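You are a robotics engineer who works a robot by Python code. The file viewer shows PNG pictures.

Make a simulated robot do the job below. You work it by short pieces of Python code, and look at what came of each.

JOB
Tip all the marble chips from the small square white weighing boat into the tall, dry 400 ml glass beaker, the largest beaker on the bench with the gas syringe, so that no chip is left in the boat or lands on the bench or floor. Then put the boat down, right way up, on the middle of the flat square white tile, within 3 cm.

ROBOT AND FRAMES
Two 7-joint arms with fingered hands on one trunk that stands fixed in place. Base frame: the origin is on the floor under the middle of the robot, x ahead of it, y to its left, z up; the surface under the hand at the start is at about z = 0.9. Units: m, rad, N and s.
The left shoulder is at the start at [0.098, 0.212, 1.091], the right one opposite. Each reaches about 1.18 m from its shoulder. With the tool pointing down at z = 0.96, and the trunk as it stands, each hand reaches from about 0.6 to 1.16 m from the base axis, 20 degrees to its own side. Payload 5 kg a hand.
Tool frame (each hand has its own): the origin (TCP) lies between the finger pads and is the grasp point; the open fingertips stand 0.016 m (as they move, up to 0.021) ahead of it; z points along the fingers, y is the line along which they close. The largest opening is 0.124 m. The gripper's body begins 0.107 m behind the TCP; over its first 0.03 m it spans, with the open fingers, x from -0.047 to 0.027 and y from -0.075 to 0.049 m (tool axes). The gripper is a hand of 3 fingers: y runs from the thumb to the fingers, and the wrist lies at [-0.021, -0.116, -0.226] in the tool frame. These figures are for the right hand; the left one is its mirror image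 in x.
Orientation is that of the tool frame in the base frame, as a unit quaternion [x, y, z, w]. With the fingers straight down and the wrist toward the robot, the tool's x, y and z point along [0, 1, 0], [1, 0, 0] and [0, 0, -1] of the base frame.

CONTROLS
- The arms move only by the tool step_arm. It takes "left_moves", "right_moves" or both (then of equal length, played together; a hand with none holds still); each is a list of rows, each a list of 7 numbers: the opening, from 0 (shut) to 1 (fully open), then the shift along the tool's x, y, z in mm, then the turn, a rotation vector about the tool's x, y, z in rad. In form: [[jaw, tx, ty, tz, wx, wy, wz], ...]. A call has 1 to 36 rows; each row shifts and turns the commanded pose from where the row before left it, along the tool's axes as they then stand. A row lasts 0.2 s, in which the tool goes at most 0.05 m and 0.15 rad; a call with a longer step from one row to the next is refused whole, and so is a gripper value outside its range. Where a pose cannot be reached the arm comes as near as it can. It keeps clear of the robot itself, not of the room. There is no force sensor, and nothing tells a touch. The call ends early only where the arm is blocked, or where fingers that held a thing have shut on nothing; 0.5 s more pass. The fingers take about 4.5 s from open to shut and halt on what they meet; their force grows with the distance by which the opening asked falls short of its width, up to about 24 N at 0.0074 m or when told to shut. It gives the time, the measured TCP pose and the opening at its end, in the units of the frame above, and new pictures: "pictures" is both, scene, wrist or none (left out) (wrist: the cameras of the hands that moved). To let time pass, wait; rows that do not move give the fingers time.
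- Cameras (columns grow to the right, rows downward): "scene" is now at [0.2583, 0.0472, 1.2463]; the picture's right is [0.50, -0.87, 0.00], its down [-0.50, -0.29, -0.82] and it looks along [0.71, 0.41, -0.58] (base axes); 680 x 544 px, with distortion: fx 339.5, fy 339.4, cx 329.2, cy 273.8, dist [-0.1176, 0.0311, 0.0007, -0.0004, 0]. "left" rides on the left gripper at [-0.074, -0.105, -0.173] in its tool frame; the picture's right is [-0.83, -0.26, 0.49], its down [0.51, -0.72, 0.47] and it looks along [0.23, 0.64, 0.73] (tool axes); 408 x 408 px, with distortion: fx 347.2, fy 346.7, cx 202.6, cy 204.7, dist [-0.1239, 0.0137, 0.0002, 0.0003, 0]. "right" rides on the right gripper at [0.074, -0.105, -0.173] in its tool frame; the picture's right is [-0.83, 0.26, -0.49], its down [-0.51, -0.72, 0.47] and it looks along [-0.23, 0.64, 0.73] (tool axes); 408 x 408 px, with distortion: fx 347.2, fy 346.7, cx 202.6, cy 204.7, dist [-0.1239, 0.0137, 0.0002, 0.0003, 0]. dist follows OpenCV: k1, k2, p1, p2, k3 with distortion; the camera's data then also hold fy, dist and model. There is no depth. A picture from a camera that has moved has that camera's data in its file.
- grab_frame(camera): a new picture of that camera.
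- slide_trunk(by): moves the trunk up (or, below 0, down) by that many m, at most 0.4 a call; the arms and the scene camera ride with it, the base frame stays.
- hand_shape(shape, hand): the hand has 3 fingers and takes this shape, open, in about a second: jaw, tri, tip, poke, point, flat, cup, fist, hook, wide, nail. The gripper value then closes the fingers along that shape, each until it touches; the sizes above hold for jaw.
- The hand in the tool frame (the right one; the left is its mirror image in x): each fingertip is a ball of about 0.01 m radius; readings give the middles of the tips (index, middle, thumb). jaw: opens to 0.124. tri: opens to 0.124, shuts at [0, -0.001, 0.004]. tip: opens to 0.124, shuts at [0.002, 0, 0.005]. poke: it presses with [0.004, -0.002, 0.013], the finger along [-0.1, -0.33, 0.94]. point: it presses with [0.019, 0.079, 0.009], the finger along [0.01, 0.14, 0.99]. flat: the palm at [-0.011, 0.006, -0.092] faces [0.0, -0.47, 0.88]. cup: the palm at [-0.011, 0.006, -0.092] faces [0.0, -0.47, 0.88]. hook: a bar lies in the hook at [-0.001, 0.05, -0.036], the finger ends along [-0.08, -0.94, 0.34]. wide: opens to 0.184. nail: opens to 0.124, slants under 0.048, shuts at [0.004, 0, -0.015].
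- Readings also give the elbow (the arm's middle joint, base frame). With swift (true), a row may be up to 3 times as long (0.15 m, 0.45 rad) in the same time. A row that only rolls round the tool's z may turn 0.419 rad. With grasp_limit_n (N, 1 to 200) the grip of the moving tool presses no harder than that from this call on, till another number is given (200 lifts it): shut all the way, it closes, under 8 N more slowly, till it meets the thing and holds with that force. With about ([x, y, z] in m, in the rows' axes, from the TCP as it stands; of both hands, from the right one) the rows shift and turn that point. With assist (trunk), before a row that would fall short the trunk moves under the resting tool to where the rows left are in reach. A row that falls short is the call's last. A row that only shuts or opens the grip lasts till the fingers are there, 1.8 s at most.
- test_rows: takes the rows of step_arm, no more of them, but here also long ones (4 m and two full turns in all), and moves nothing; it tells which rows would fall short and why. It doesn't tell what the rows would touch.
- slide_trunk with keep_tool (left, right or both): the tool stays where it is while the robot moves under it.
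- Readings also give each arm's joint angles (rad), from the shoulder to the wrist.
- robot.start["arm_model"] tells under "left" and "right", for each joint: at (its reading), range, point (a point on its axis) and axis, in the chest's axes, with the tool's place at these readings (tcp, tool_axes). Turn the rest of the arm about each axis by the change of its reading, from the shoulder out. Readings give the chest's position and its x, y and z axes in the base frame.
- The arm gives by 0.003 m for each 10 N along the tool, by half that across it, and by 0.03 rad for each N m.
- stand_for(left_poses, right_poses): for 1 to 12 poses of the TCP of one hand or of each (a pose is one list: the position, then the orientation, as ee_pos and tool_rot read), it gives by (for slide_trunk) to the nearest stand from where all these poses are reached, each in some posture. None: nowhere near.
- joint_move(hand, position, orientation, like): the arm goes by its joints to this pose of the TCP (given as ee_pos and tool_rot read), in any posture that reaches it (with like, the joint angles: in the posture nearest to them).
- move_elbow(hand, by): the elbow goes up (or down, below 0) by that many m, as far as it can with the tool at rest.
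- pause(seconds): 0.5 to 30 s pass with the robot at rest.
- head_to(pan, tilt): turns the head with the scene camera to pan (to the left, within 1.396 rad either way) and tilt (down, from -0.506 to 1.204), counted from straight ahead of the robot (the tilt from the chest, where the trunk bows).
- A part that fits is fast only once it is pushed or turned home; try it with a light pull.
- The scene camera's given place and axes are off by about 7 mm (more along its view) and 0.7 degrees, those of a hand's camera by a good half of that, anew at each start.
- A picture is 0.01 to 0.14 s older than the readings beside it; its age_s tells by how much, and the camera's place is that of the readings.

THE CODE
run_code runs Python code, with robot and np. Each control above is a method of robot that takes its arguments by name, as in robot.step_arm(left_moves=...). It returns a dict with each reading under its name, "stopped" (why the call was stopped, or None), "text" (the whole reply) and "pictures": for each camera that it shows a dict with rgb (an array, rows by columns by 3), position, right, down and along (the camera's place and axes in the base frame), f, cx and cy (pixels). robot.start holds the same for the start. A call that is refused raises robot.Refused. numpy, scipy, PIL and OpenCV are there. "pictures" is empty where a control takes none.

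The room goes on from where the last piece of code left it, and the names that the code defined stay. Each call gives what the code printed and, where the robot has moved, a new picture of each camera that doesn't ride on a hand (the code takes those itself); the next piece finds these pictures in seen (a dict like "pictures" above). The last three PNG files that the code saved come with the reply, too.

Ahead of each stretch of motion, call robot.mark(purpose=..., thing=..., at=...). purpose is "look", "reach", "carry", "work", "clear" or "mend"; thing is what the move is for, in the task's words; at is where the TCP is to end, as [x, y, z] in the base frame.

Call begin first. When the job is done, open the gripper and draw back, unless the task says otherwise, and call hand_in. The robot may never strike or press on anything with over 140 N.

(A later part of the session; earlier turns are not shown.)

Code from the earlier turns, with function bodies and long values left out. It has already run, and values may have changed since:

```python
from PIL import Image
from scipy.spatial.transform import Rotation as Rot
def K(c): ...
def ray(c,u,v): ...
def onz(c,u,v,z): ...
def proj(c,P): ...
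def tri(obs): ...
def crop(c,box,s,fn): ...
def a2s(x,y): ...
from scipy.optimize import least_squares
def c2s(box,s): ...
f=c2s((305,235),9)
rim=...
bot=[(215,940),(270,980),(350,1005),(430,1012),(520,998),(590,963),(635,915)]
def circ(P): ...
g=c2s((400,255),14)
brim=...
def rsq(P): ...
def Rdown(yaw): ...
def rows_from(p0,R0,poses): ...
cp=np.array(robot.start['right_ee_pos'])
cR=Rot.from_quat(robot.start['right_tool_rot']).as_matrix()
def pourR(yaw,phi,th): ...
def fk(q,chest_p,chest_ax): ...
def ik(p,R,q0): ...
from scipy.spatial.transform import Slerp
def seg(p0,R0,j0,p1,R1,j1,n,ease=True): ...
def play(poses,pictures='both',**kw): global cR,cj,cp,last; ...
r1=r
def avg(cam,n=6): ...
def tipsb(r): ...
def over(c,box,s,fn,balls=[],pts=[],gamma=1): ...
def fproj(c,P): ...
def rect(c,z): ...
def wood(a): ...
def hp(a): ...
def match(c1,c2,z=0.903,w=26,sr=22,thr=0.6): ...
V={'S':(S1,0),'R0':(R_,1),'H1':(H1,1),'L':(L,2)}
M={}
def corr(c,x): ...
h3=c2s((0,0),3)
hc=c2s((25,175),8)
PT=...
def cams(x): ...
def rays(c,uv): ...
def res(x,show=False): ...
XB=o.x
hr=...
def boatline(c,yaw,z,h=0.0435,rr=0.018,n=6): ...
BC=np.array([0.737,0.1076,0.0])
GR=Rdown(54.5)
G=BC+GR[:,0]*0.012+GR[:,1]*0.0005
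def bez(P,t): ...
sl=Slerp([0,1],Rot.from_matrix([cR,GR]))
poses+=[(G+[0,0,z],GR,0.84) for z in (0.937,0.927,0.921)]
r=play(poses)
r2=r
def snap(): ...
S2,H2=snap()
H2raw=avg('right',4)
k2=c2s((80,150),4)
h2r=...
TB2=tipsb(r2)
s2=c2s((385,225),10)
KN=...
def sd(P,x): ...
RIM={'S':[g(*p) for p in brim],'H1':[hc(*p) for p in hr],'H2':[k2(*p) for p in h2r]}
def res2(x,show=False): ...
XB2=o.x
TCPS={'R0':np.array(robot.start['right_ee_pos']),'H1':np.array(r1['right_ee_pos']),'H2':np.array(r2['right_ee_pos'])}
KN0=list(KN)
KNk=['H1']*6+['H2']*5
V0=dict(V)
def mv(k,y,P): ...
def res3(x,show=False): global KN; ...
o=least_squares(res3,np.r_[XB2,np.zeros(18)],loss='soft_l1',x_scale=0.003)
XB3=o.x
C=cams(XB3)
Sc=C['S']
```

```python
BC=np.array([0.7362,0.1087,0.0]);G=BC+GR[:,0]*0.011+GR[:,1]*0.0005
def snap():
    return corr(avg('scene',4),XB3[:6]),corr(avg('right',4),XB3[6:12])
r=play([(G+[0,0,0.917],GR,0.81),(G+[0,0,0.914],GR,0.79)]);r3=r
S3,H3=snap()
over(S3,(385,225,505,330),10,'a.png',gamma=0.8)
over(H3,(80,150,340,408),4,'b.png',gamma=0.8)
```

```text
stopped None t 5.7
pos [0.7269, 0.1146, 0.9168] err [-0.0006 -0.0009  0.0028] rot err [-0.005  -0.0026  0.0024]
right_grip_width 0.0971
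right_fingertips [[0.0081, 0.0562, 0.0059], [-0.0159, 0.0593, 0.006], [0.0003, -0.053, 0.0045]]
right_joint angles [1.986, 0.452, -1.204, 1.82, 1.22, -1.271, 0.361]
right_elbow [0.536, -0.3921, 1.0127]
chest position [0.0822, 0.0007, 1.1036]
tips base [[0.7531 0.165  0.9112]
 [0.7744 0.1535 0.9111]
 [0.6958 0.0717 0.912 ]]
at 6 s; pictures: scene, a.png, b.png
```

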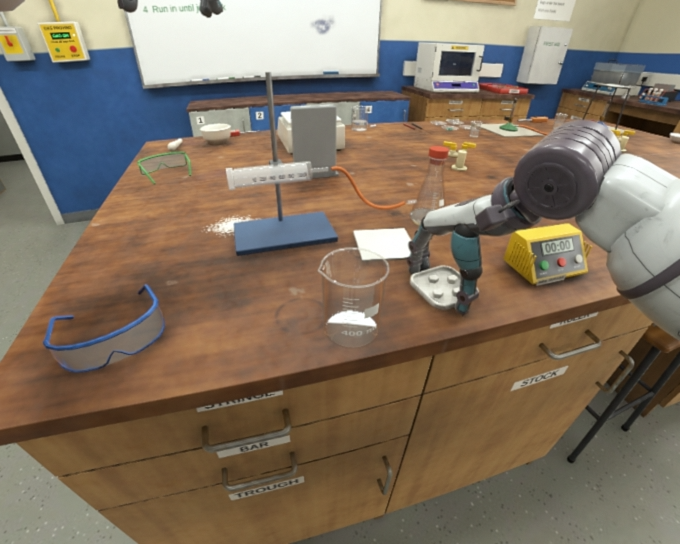

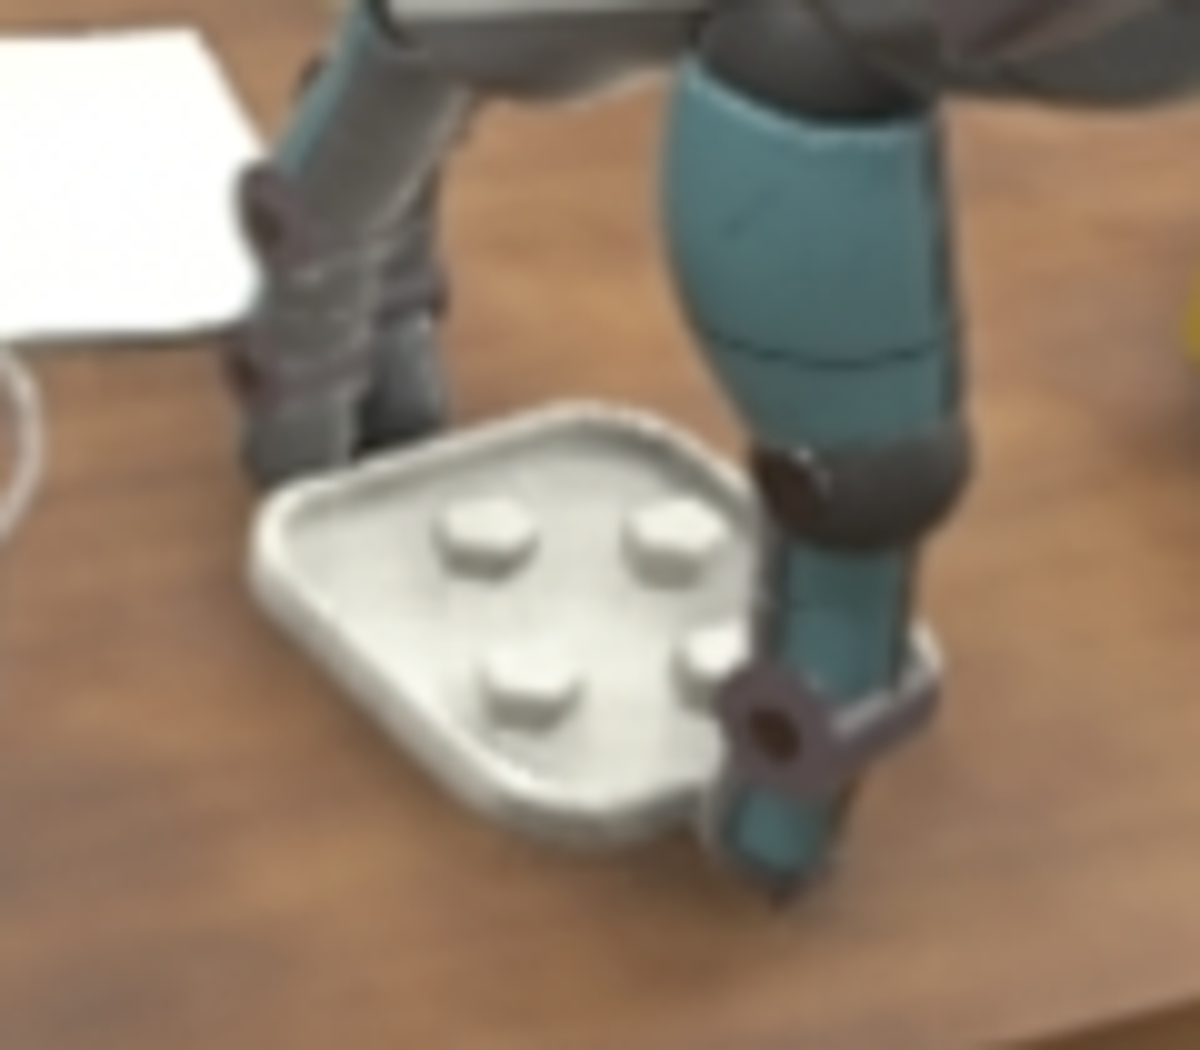

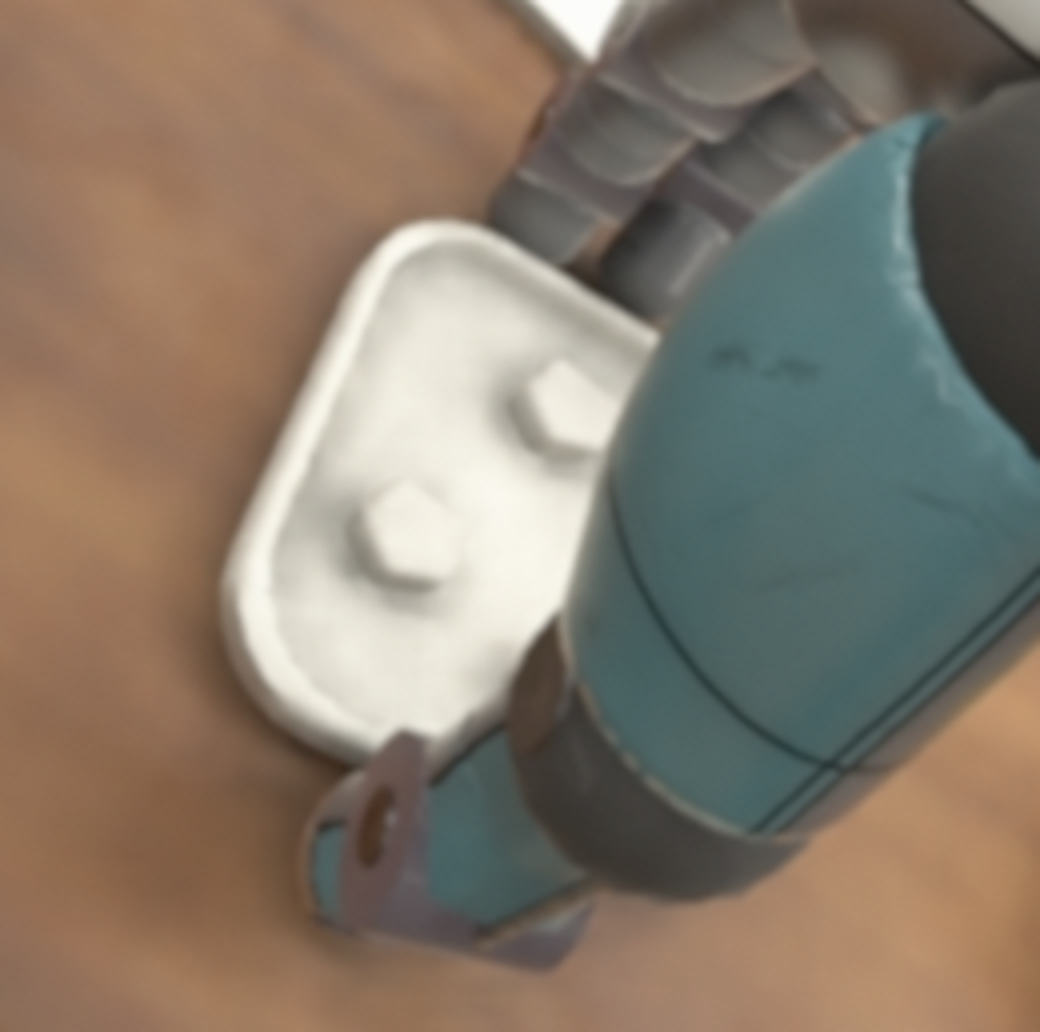

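```python
r=play([(G+[0,0,0.9153],GR,0.74),(G+[0,0,0.9153],GR,0.0),(G+[0,0,0.9153],GR,0.0)],grasp_limit_n=8);r4=r
print(r['text'])
S4,H4=snap()
over(S4,(385,225,505,330),10,'a.png',gamma=0.8)
over(H4,(80,150,340,408),4,'b.png',gamma=0.8)
```

```text
stopped None t 7.0
pos [0.727, 0.1151, 0.9165] err [-0.0005 -0.0004  0.0012] rot err [-0.005  -0.0026  0.0024]
right_grip_width 0.0857
right_fingertips [[0.0079, 0.0529, 0.006], [-0.0148, 0.0539, 0.0032], [0.0003, -0.053, 0.0045]]
right_joint angles [1.986, 0.452, -1.204, 1.82, 1.22, -1.271, 0.361]
right_elbow [0.536, -0.3921, 1.0127]
chest position [0.0826, 0.0008, 1.1036]
tips base [[0.7514 0.1627 0.9107]
 [0.7704 0.1503 0.9136]
 [0.6959 0.0722 0.9117]]
t: 7.0
left_ee_pos: [0.6625, 0.5341, 1.3007]
left_tool_rot: [0.708, 0.707, 0.0, 0.0]
left_grip_width: 0.1236
left_shape: jaw
left_fingertips: [[-0.0088, 0.0716, 0.004], [0.0162, 0.071, 0.0052], [-0.0003, -0.0724, 0.0022]]
left_joint angles: [2.285, 1.086, -0.6, 1.534, 1.276, -2.011, 0.26]
left_elbow: [0.3334, 0.6256, 1.1438]
right_ee_pos: [0.727, 0.1151, 0.9165]
right_tool_rot: [0.306, 0.952, 0.002, 0.002]
right_grip_width: 0.0857
right_shape: jaw
right_fingertips: [[0.0079, 0.0529, 0.006], [-0.0148, 0.0539, 0.0032], [0.0003, -0.053, 0.0045]]
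right_joint angles: [1.986, 0.452, -1.204, 1.82, 1.22, -1.271, 0.361]
right_elbow: [0.536, -0.3921, 1.0127]
right joints allow a turn about the tool's z of: [3.142, -3.142]
trunk travel left (down, up): [-0.28, 0.283]
chest position: [0.0826, 0.0008, 1.1036]
chest axes: [[0.8101, 0.0, -0.5862], [0.0, 1.0, 0.0], [0.5862, 0.0, 0.8101]]
head pan, tilt: [0.524, 0.618]
at 7 s; pictures: scene, a.png, b.png
```

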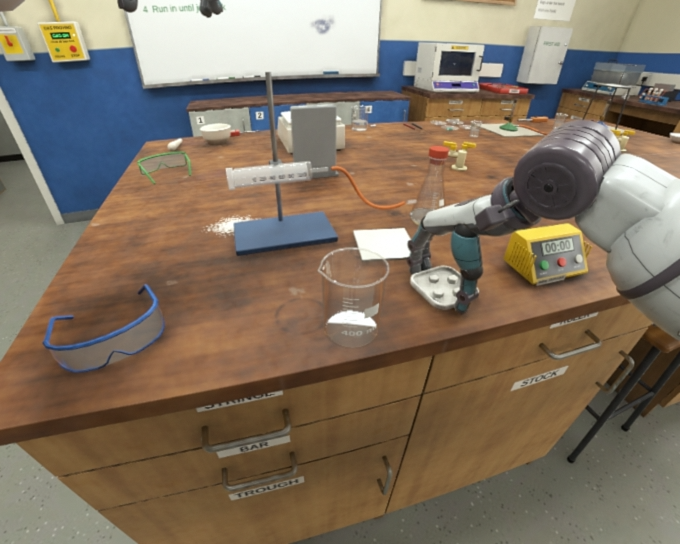

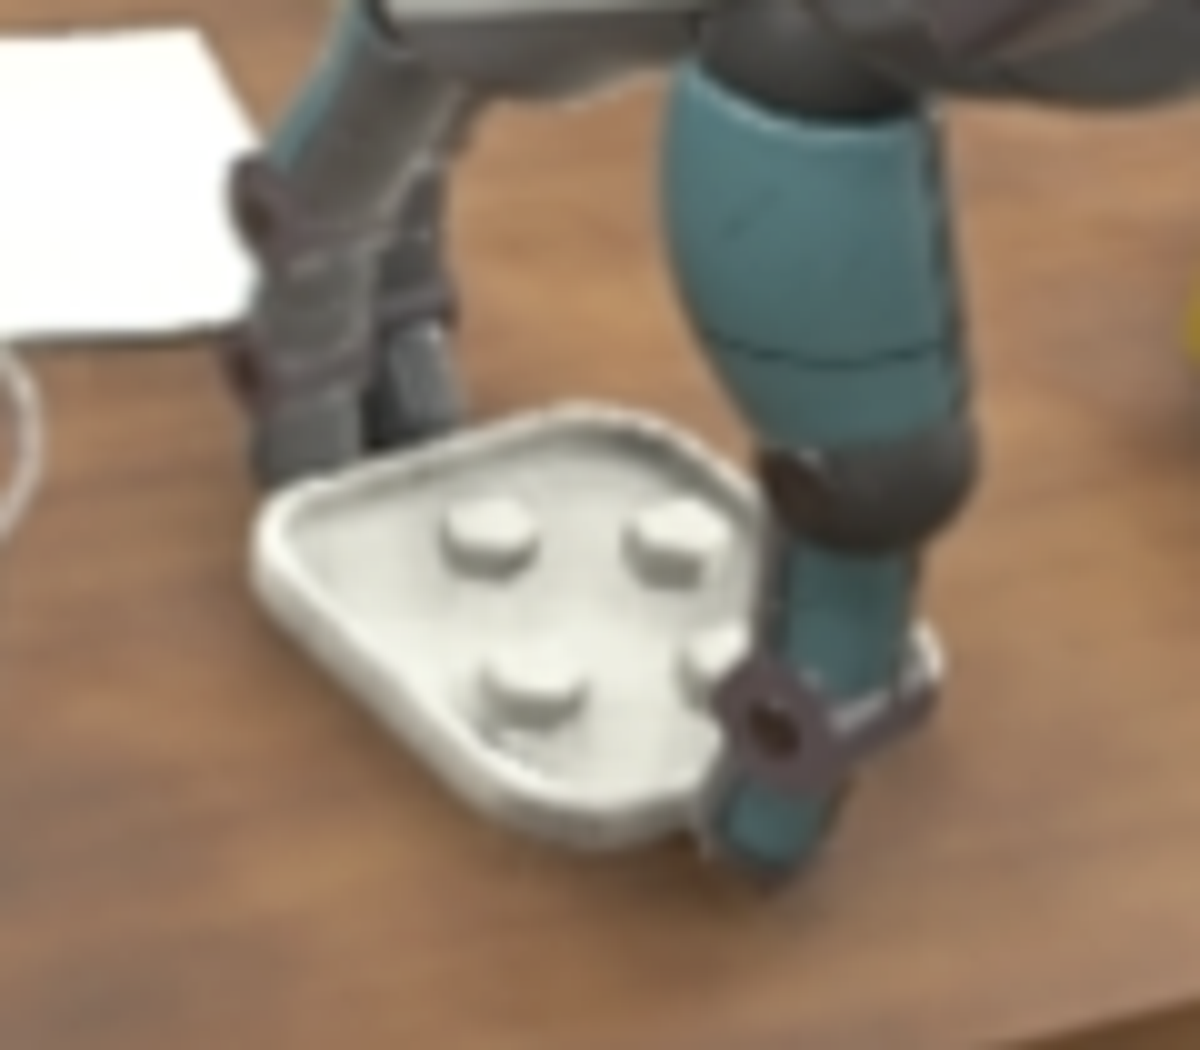

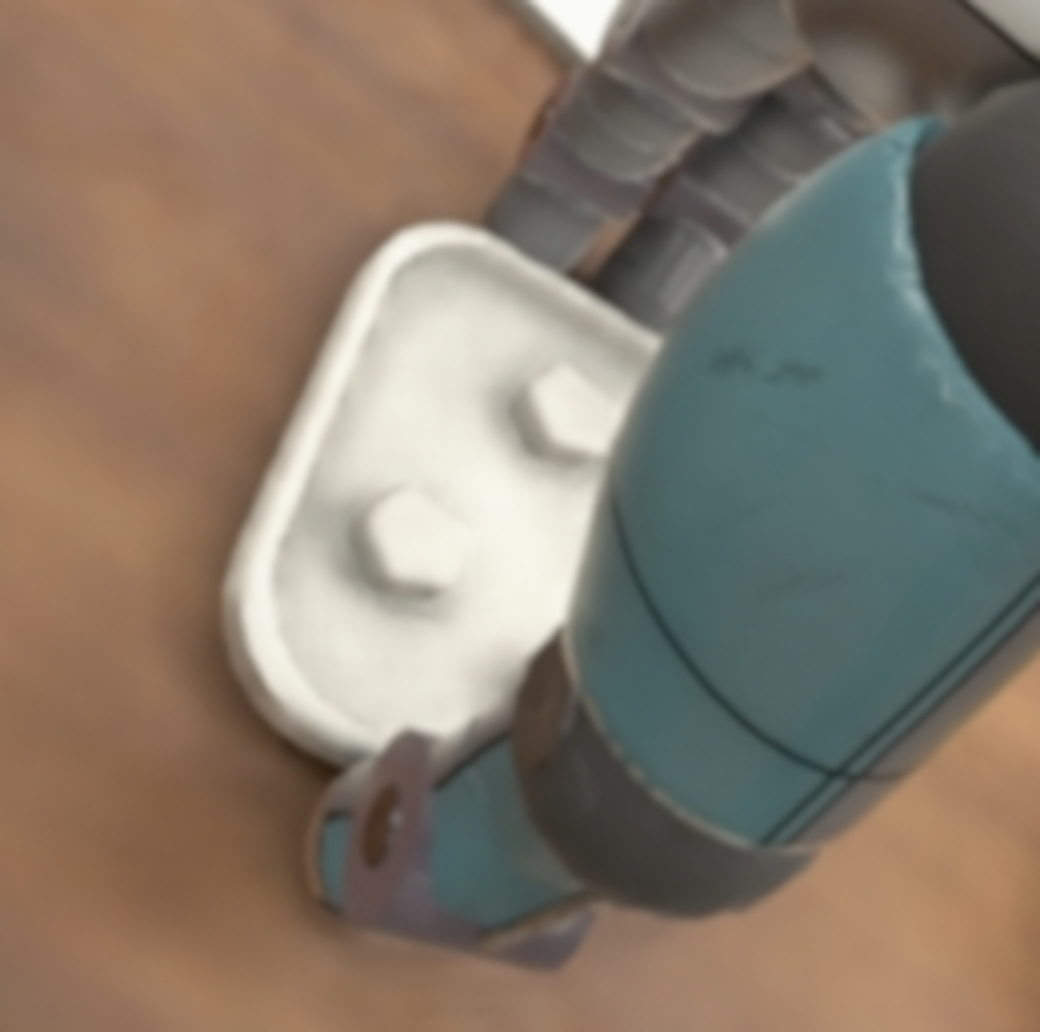

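```python
robot.mark(purpose='carry',thing='weighing boat with marble chips',at=[0.53,0.21,1.04])
r=play([(G+[0,0,z],GR,0.0) for z in (0.918,0.923,0.93,0.938,0.945)]);r5=r
S5,H5=snap()
over(S5,(385,210,505,315),10,'a.png',gamma=0.8,pts=boatline(BC,-35.5,0.9115+0.029,0.0426,0.017))
over(H5,(80,150,340,408),4,'b.png',gamma=0.8)
```

```text
stopped stopped in row 5 (right hand): the held thing left the tool; the commanded pose is now the measured one t 8.5
pos [0.7281, 0.1145, 0.9445] err [ 0.0006 -0.001  -0.0005] rot err [ 0.0013 -0.0025  0.0005]
right_grip_width 0.0683
right_fingertips [[0.0078, 0.0437, 0.0048], [-0.015, 0.0452, 0.0054], [0.0003, -0.0423, 0.0043]]
right_joint angles [2.019, 0.442, -1.178, 1.808, 1.255, -1.307, 0.358]
right_elbow [0.5395, -0.3872, 1.0251]
chest position [0.0823, -0.0004, 1.1027]
tips base [[0.7472 0.1546 0.9396]
 [0.7666 0.1426 0.9391]
 [0.7033 0.0802 0.9403]]
at 11 s; pictures: scene, a.png, b.png
```

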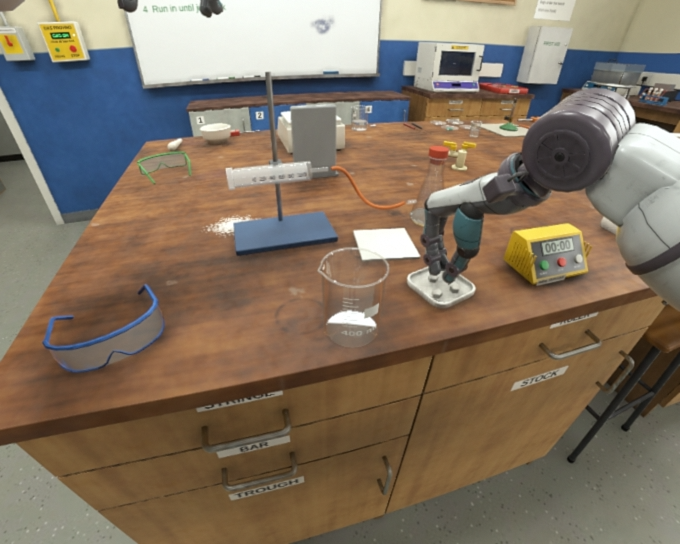

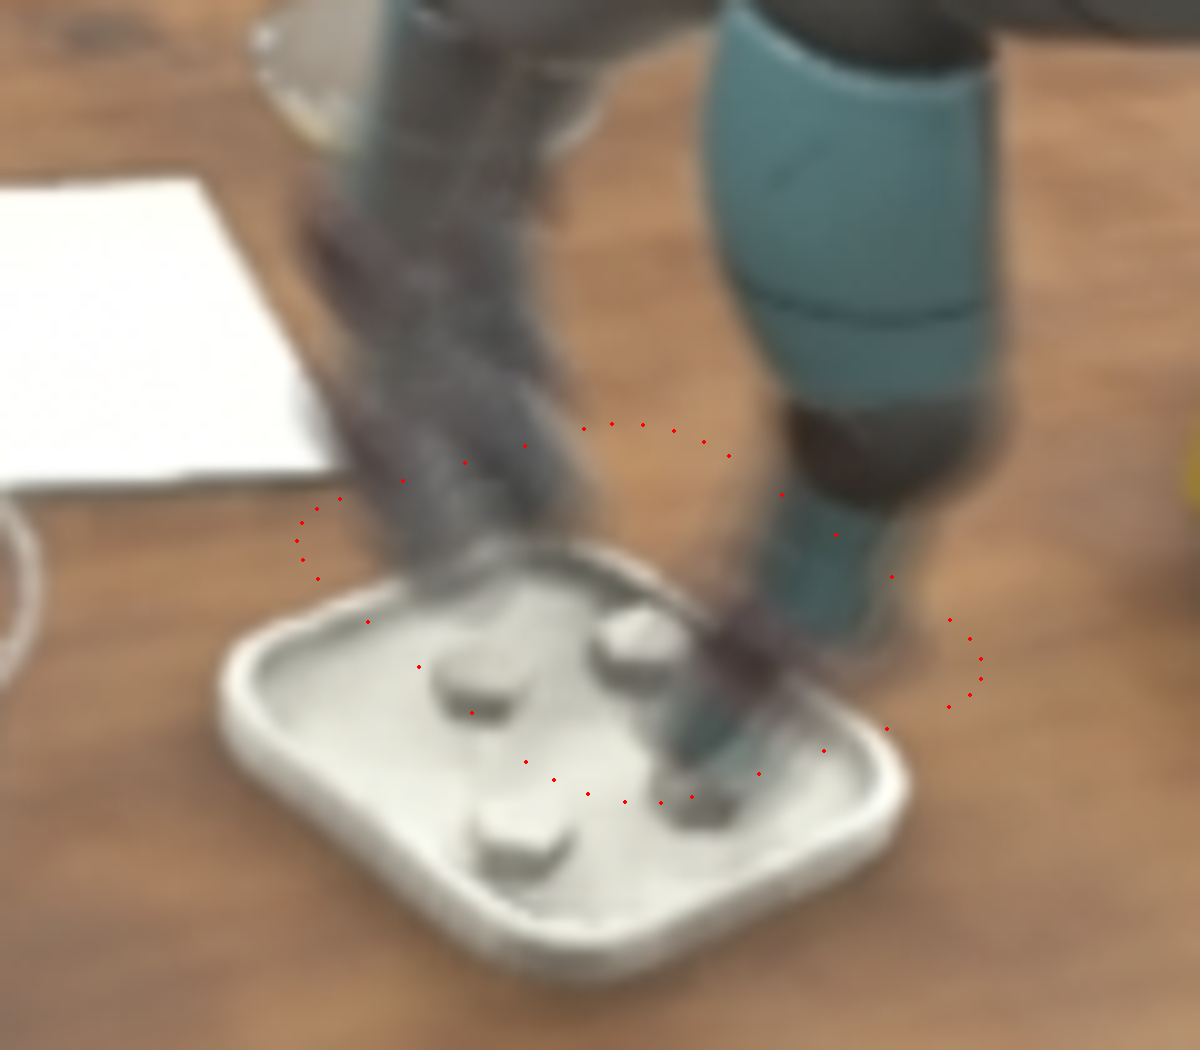

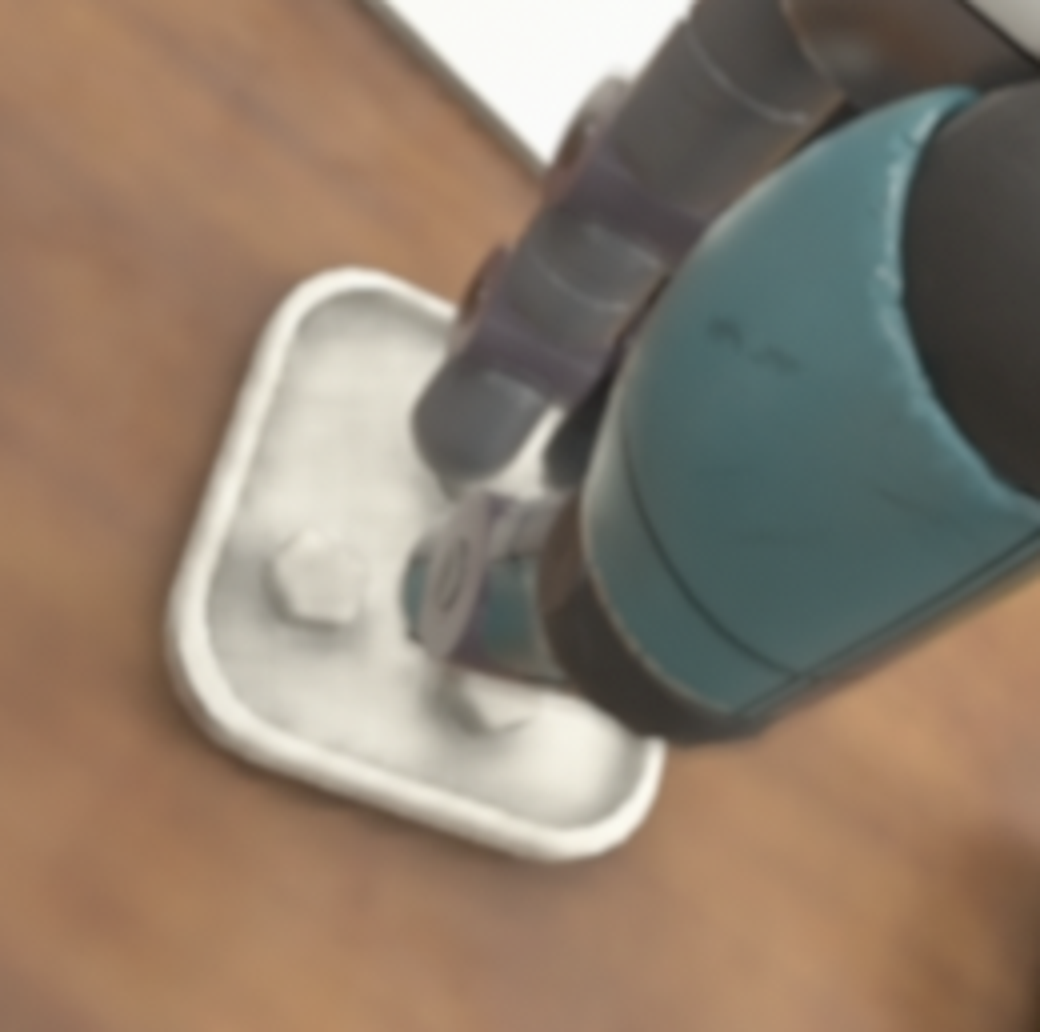

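```python
rr=robot.grab_frame(camera='scene');print(rr['text'])
S6,H6=snap()
C=cams(XB3);H2c=C['H2']
def relpose(cref,c,z=0.8995):
    m=np.array(match(cref,c,z=z,sr=12));d=rays(cref,m[:,0]);P=cref['position']+d*((z-cref['position'][2])/d[:,2])[:,None]
    o=least_squares(lambda x:(proj(corr(c,x),P)-m[:,1]).ravel(),np.zeros(6),loss='soft_l1',f_scale=0.3,x_scale=0.003)
    return corr(c,o.x),len(m),np.median(np.abs(o.fun))
def Mc(c): return np.array([c['right'],c['down'],c['along']]).T
tcp2=np.array(r2['right_ee_pos'])+XB3[37:40];tc=Mc(H2c).T@(tcp2-H2c['position'])
HH={}
for n,H in [('3',H3),('4',H4),('6',H6)]:
    c,k,e=relpose(H2c,H);HH[n]=c;print(n,k,e,'tcp',c['position']+Mc(c)@tc,'rot(tool)',GR.T@Rot.from_matrix(Mc(c)@Mc(H2c).T).as_rotvec())
print(tcp2)
over(S6,(385,210,505,315),10,'a.png',gamma=0.6)
over(H6,(80,150,340,408),4,'b.png',gamma=0.7)
ims=[Image.fromarray((255*(s['rgb']/255.)**0.6).astype(np.uint8)).crop((440,280,490,325)).resize((600,540),Image.BICUBIC) for s in (S2,S3,S4)]+[Image.fromarray((255*(s['rgb']/255.)**0.6).astype(np.uint8)).crop((395,245,445,290)).resize((600,540),Image.BICUBIC) for s in (S2,S3,S4)]
W=Image.new('RGB',(1800,1080))
for i,m in enumerate(ims): W.paste(m,(600*(i%3),540*(i//3)))
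W.save('c.png')
```

```text
taken
3 115 0.08603791189580079 tcp [0.7278 0.1152 0.9164] rot(tool) [-0.0039 -0.0012 -0.0006]
4 110 0.10508890899016876 tcp [0.7277 0.1157 0.9163] rot(tool) [-0.004  -0.0013 -0.0004]
6 90 0.10280171039809716 tcp [0.7287 0.1152 0.9452] rot(tool) [-0.0006  0.0002  0.0011]
[0.7272 0.1147 0.9219]
at 11 s; pictures: a.png, b.png, c.png
```

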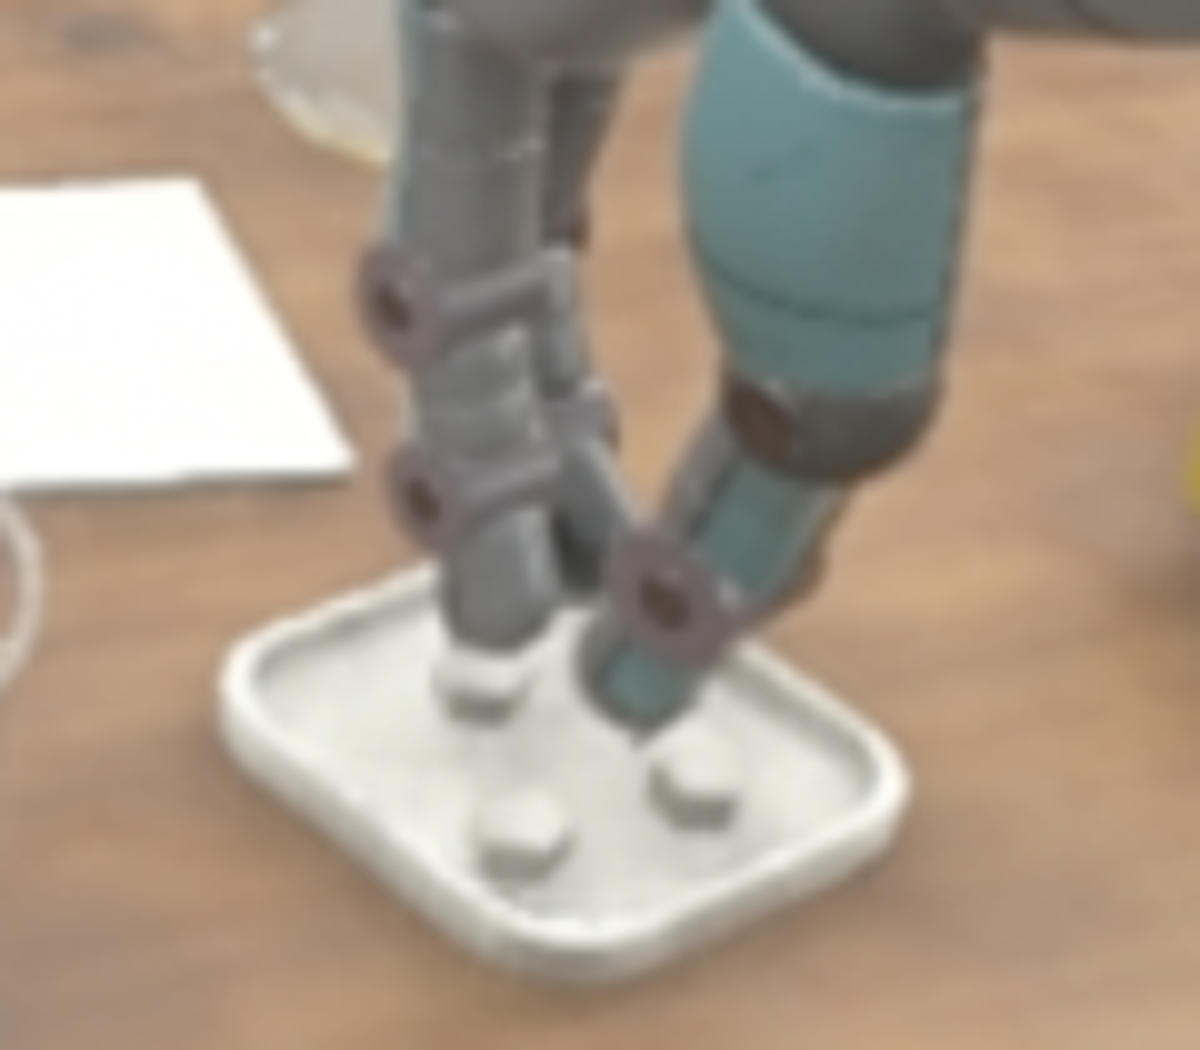

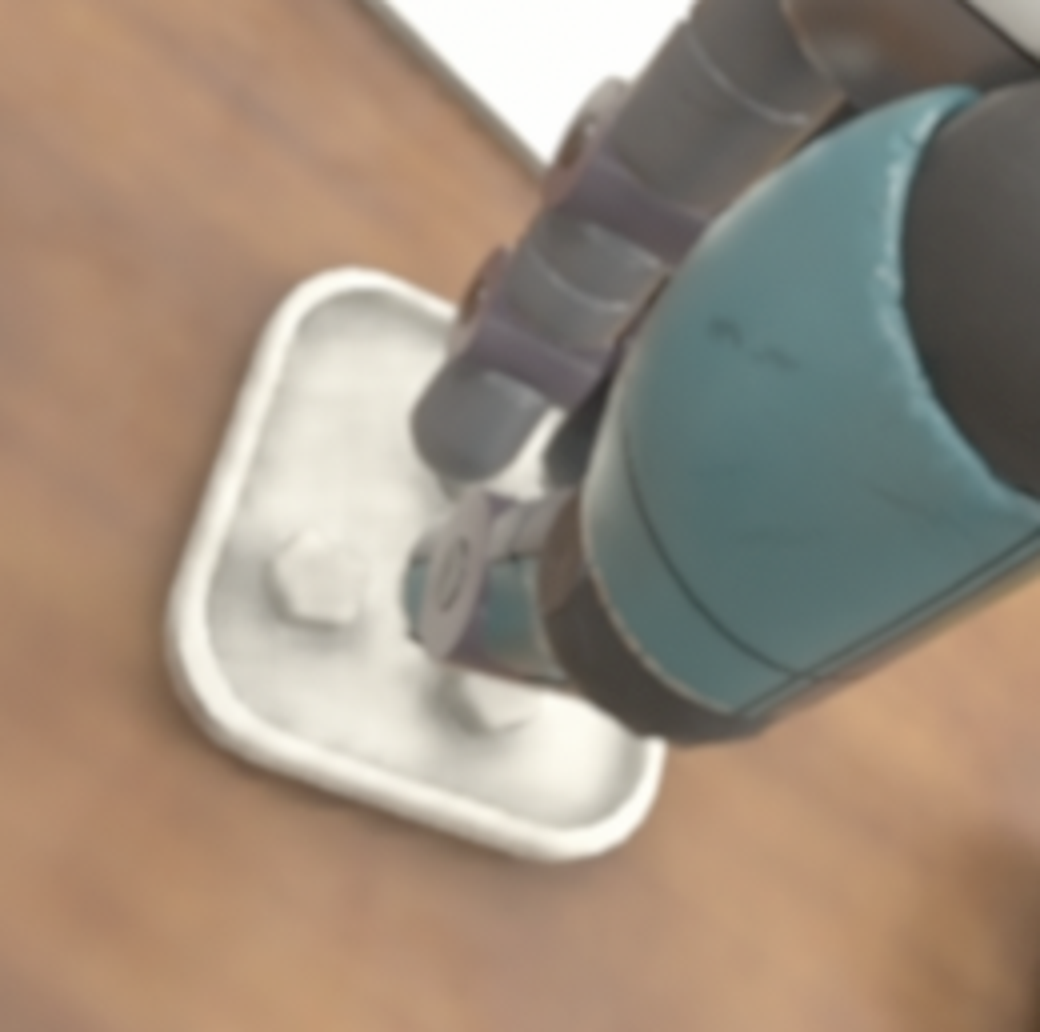

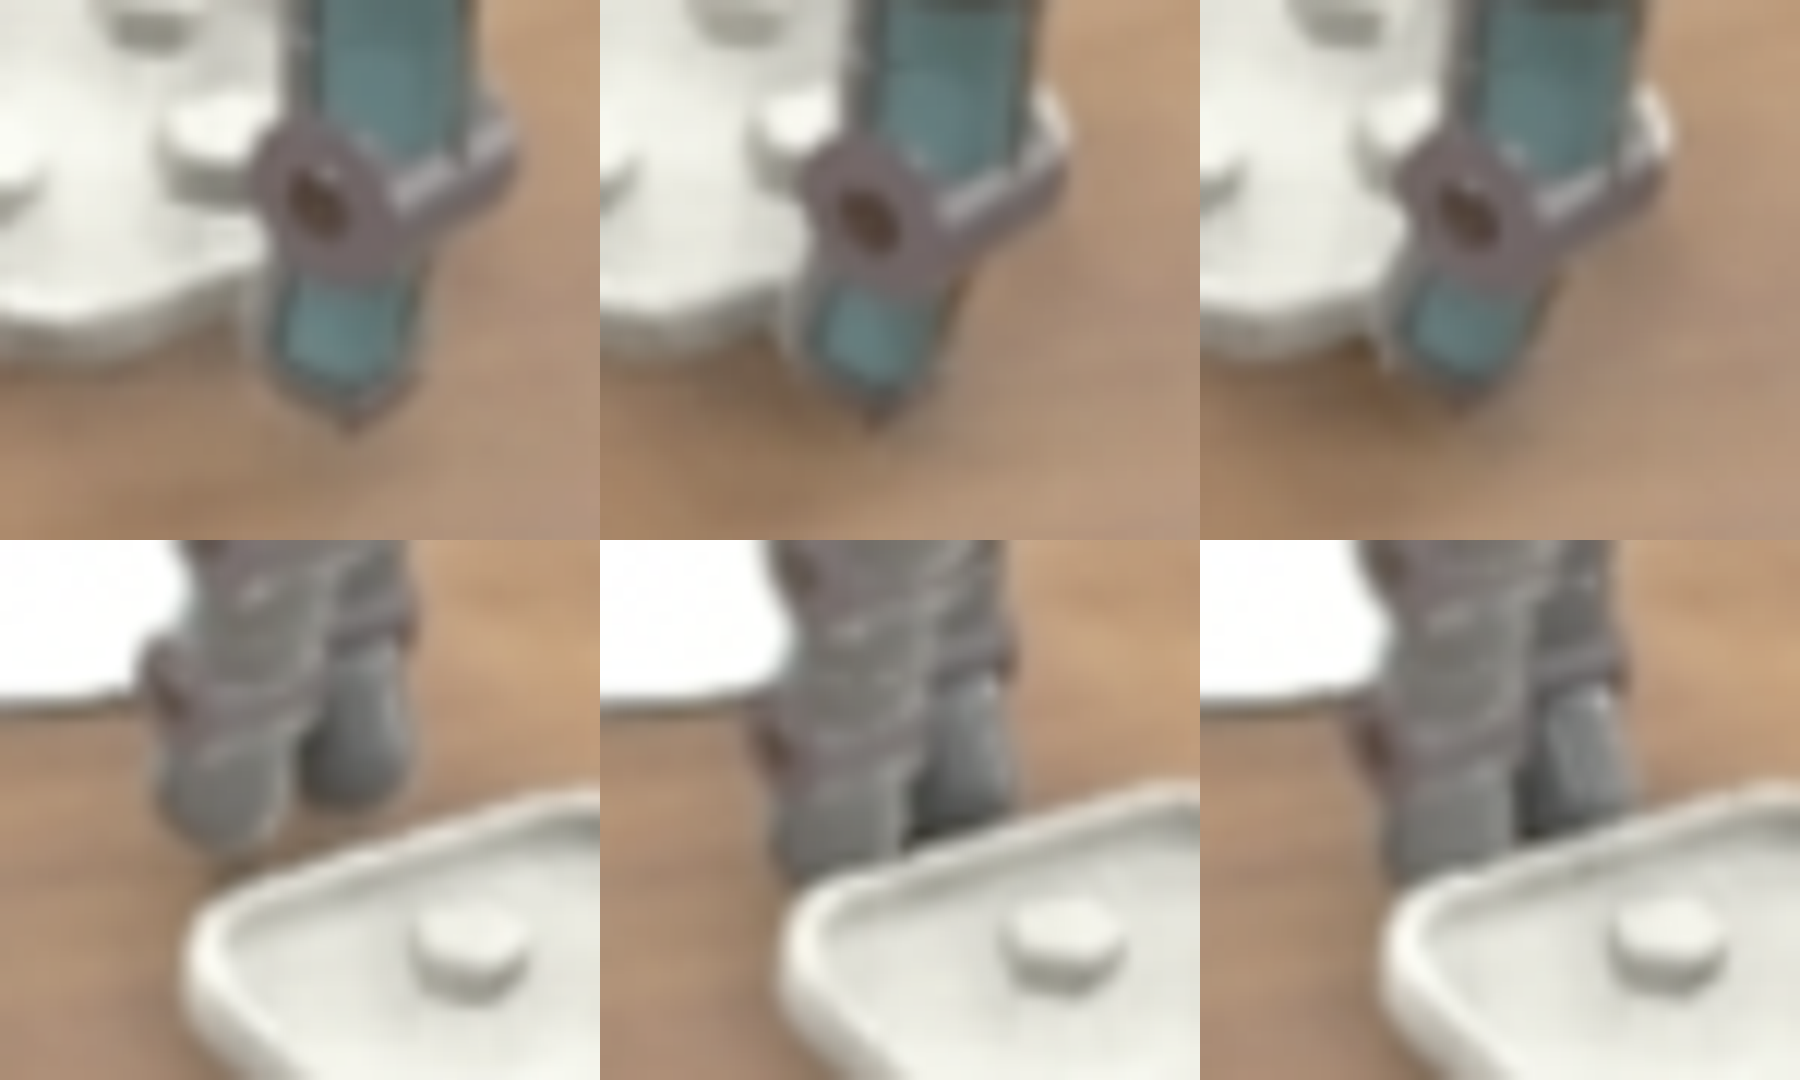

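```python
from scipy.ndimage import map_coordinates
from scipy.spatial import ConvexHull
def lin(c): return (c['rgb']/255.)**2.2
def profile(c,P0,dirv,along,ts,ss=np.linspace(-0.015,0.015,31)):
    out=[]
    for t in ts:
        uv=proj(c,np.array([P0+dirv*t+along*s for s in ss]))
        out.append([map_coordinates(c['rgb'][...,k].astype(float),[uv[:,1],uv[:,0]],order=3).mean() for k in range(3)])
    return np.array(out)
C=cams(XB3);b0=np.r_[XB3[19:21],0];ex,ey=GR[:,0],GR[:,1];ez=np.array([0,0,1.])
ts=np.arange(0.008,-0.02,-0.001)
tab=[]
for c,P0,al in [(C['S'],b0-ey*0.0428,ex),(C['S'],b0+ex*0.0428,ey),(C['S'],b0+ey*0.0428,ex),(C['H1'],b0-ey*0.0428,ex)]:
    tab.append(profile(c,P0+ez*0.9115,ez,al,ts))
for i,t in enumerate(ts): print(round(t*1000),*[np.round(x[i]).astype(int) for x in tab])
h6r=[(440,315),(400,290),(350,280),(300,300),(270,350),(235,450),(205,545),(187,620),(195,690),(235,738),(320,770),(420,803),(510,835),(570,843),(620,822),(648,775)]
s6=c2s((385,210),10)
s6r=[(420,575),(340,605),(270,640),(238,690),(270,740),(350,800),(440,865),(520,920),(590,935),(670,915),(760,872),(850,828),(890,785),(865,735),(800,690),(750,660)]
print(rsq([onz(HH['6'],*k2(*p),0.9115) for p in h6r]))
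print(rsq([onz(C['S'],*s6(*p),0.9115) for p in s6r]))
```

```text
8 [219 220 206] [244 246 232] [150 107  76] [231 227 214]
7 [225 225 211] [244 246 233] [148 106  76] [232 229 216]
6 [226 226 212] [245 246 233] [145 105  76] [234 232 219]
5 [224 225 211] [245 247 234] [145 108  80] [238 236 224]
4 [223 224 211] [246 248 235] [151 118  93] [242 240 228]
3 [226 227 214] [247 248 235] [169 141 118] [245 243 232]
2 [232 233 220] [246 247 234] [196 174 154] [246 244 233]
1 [238 239 226] [241 241 227] [223 207 189] [246 243 232]
0 [238 238 226] [229 228 215] [234 223 207] [243 240 229]
-1 [229 228 216] [212 210 197] [224 217 202] [238 234 222]
-2 [211 209 196] [193 190 177] [203 199 185] [230 225 211]
-3 [188 185 172] [177 173 159] [182 179 166] [219 213 198]
-4 [168 163 149] [165 160 146] [169 167 153] [206 198 183]
-5 [152 146 131] [157 150 136] [164 162 148] [192 184 168]
-6 [142 134 120] [150 143 128] [166 165 151] [179 169 153]
-7 [136 127 112] [143 134 119] [175 174 160] [167 157 140]
-8 [132 121 106] [135 124 109] [185 185 171] [157 146 129]
-9 [126 113  98] [126 112  96] [196 195 181] [148 135 119]
-10 [117 103  87] [116  99  83] [204 204 190] [139 125 109]
-11 [107  91  75] [107  88  70] [212 212 198] [129 115  98]
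-12 [97 80 64] [102  80  62] [218 218 204] [118 102  86]
-13 [92 72 55] [101  77  57] [224 224 210] [106  89  73]
-14 [90 69 52] [103  76  56] [228 229 215] [94 77 61]
-15 [92 70 52] [106  78  56] [231 232 218] [84 66 50]
-16 [95 71 53] [108  79  57] [232 233 219] [79 59 43]
-17 [99 74 54] [111  81  58] [232 232 219] [77 56 39]
-18 [103  76  55] [113  82  59] [231 231 218] [78 56 39]
-19 [106  78  57] [116  84  60] [230 230 217] [81 58 40]
(array([ 0.7371,  0.1161, -0.5139,  0.0425,  0.0191,  0.0433]), np.float64(-29.443485215251542), np.float64(0.0003946566199386115))
(array([ 0.7381,  0.116 , -0.4976,  0.0424,  0.0195,  0.0433]), np.float64(-28.508725604619624), np.float64(0.0004215828914171465))
at 11 s; pictures: none, as the robot has not moved
```

```python
cp=np.array([0.7282,0.1149,0.9447]);cR=GR
BC=np.array([0.7375,0.116,0.0]);R0_=Rdown(17.6);GR2=R0_@Rot.from_rotvec([-0.014,0,0]).as_matrix()
G=BC+R0_[:,0]*0.0018-R0_[:,1]*0.001
robot.mark(purpose='mend',thing='weighing boat',at=list(map(float,G+[0,0,0.9135])))
poses=[(p,R,1.0) for p,R,_ in seg(cp,cR,1,G+[0,0,0.939],GR2,1,15)]+[(G+[0,0,0.939],GR2,1.0)]
r=play(poses,pictures='none')
if r['right_grip_width']>0.118:
    r=play([(G+[0,0,z],GR2,1.0) for z in (0.933,0.926,0.921)])
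r7=r;S7,H7=snap()
over(S7,(385,225,505,330),10,'a.png',gamma=0.7,balls=tipsb(r))
over(H7,(60,150,320,408),4,'b.png',gamma=0.7,balls=tipsb(r),pts=boatline(BC,-29,0.9115,0.0428,0.018))
```

```text
stopped None t 14.1
pos [0.7347, 0.1167, 0.9389] err [-0.0013 -0.0007 -0.0001] rot err [ 0.0016 -0.0033  0.0006]
right_grip_width 0.1174
right_fingertips [[0.0089, 0.071, 0.0038], [-0.0151, 0.0707, 0.0058], [-0.0002, -0.0727, 0.0027]]
right_joint angles [2.049, 0.375, -1.244, 1.88, 0.92, -1.576, 1.072]
right_elbow [0.5541, -0.3519, 1.0363]
chest position [0.0823, -0.0005, 1.1028]
tips base [[0.7997 0.1466 0.9359]
 [0.8067 0.1236 0.934 ]
 [0.6655 0.0946 0.9353]]
at 17 s; pictures: scene, a.png, b.png
```

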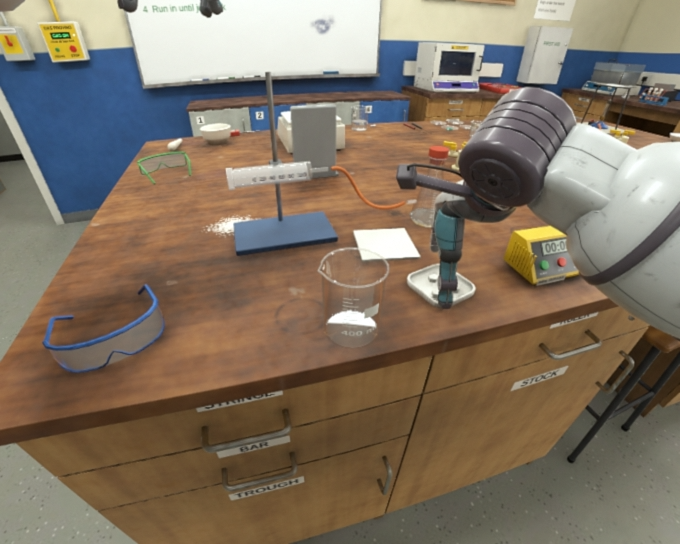

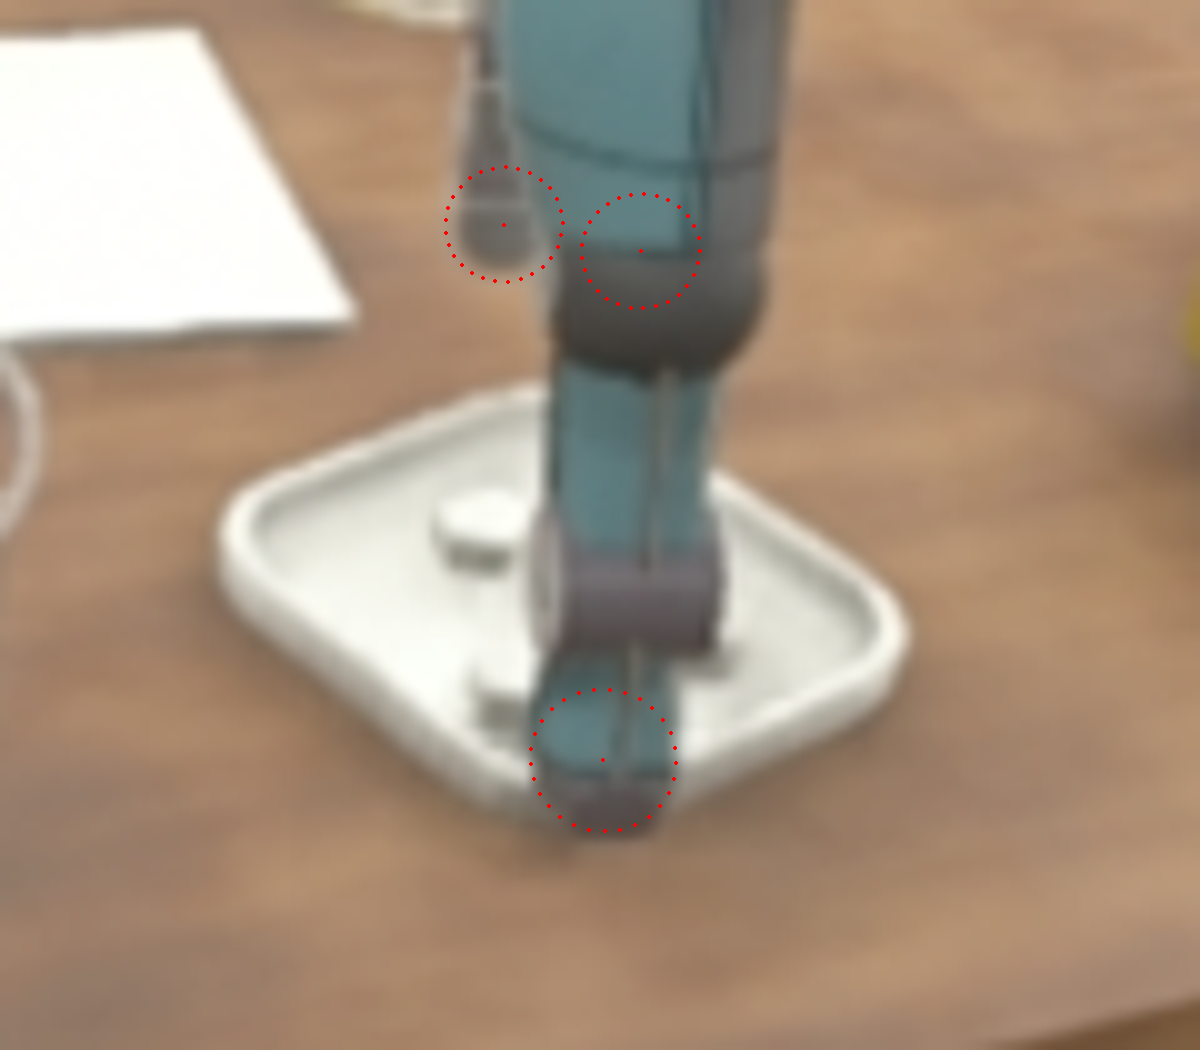

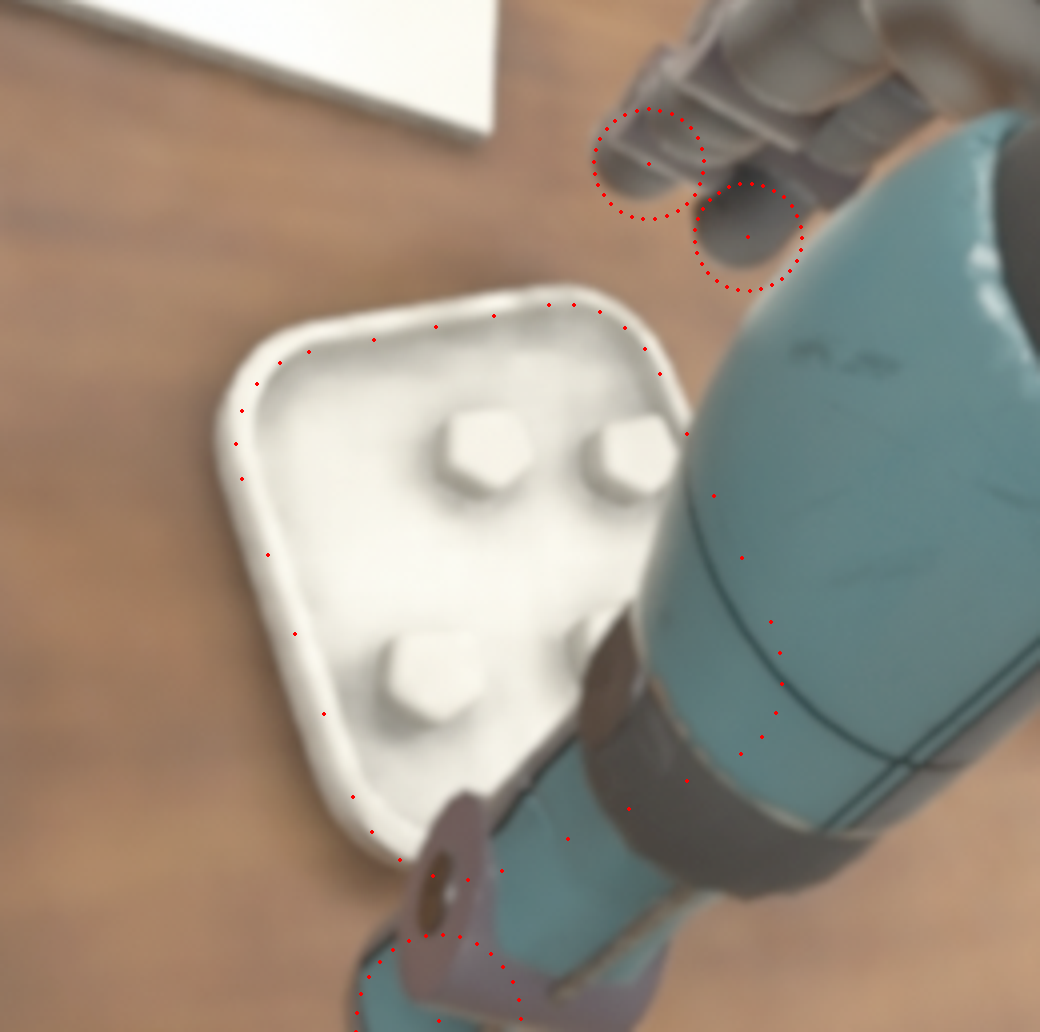

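```python
def vis(H,ref=None):
    c,k,e=relpose(H2c if ref is None else ref,H);Rt=Mc(c)@Mc(H2c).T@GR
    p=c['position']+Mc(c)@tc;print('vision',k,round(e,2),'tcp',p,'vs cmd',p-cp,'rot err',Rot.from_matrix(cR.T@Rt).as_rotvec());return c,p,Rt
H7c,_,_=vis(H7)
r=play([(G+[0,0,z],GR2,j) for z,j in ((0.932,1.0),(0.924,1.0),(0.918,0.97),(0.915,0.94),(0.9133,0.92))])
r8=r;S8,H8=snap();H8c,_,_=vis(H8,H7c)
over(S8,(385,225,505,330),10,'a.png',gamma=0.7)
over(H8c,(60,150,320,408),4,'b.png',gamma=0.7,pts=boatline(BC,-29,0.9115,0.0428,0.018))
```

```text
vision 1 0.0 tcp [0.7357 0.1199 0.9403] vs cmd [-0.0003  0.0025  0.0013] rot err [ 0.0014 -0.0052 -0.0035]
stopped None t 20.8
pos [0.7364, 0.1181, 0.9154] err [0.0004 0.0007 0.0021] rot err [ 0.0016 -0.0033 -0.001 ]
right_grip_width 0.115
right_fingertips [[0.0094, 0.066, 0.0042], [-0.0156, 0.0683, 0.0051], [-0.0001, -0.068, 0.0028]]
right_joint angles [2.026, 0.384, -1.272, 1.885, 0.892, -1.546, 1.079]
right_elbow [0.5499, -0.3612, 1.0253]
chest position [0.082, -0.0006, 1.103]
tips base [[0.7965 0.1471 0.912 ]
 [0.8063 0.124  0.9112]
 [0.6717 0.0974 0.9118]]
vision 51 0.97 tcp [0.748  0.1269 0.9058] vs cmd [ 0.012   0.0095 -0.0075] rot err [-0.0129 -0.0071  0.0084]
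at 21 s; pictures: scene, a.png, b.png
```

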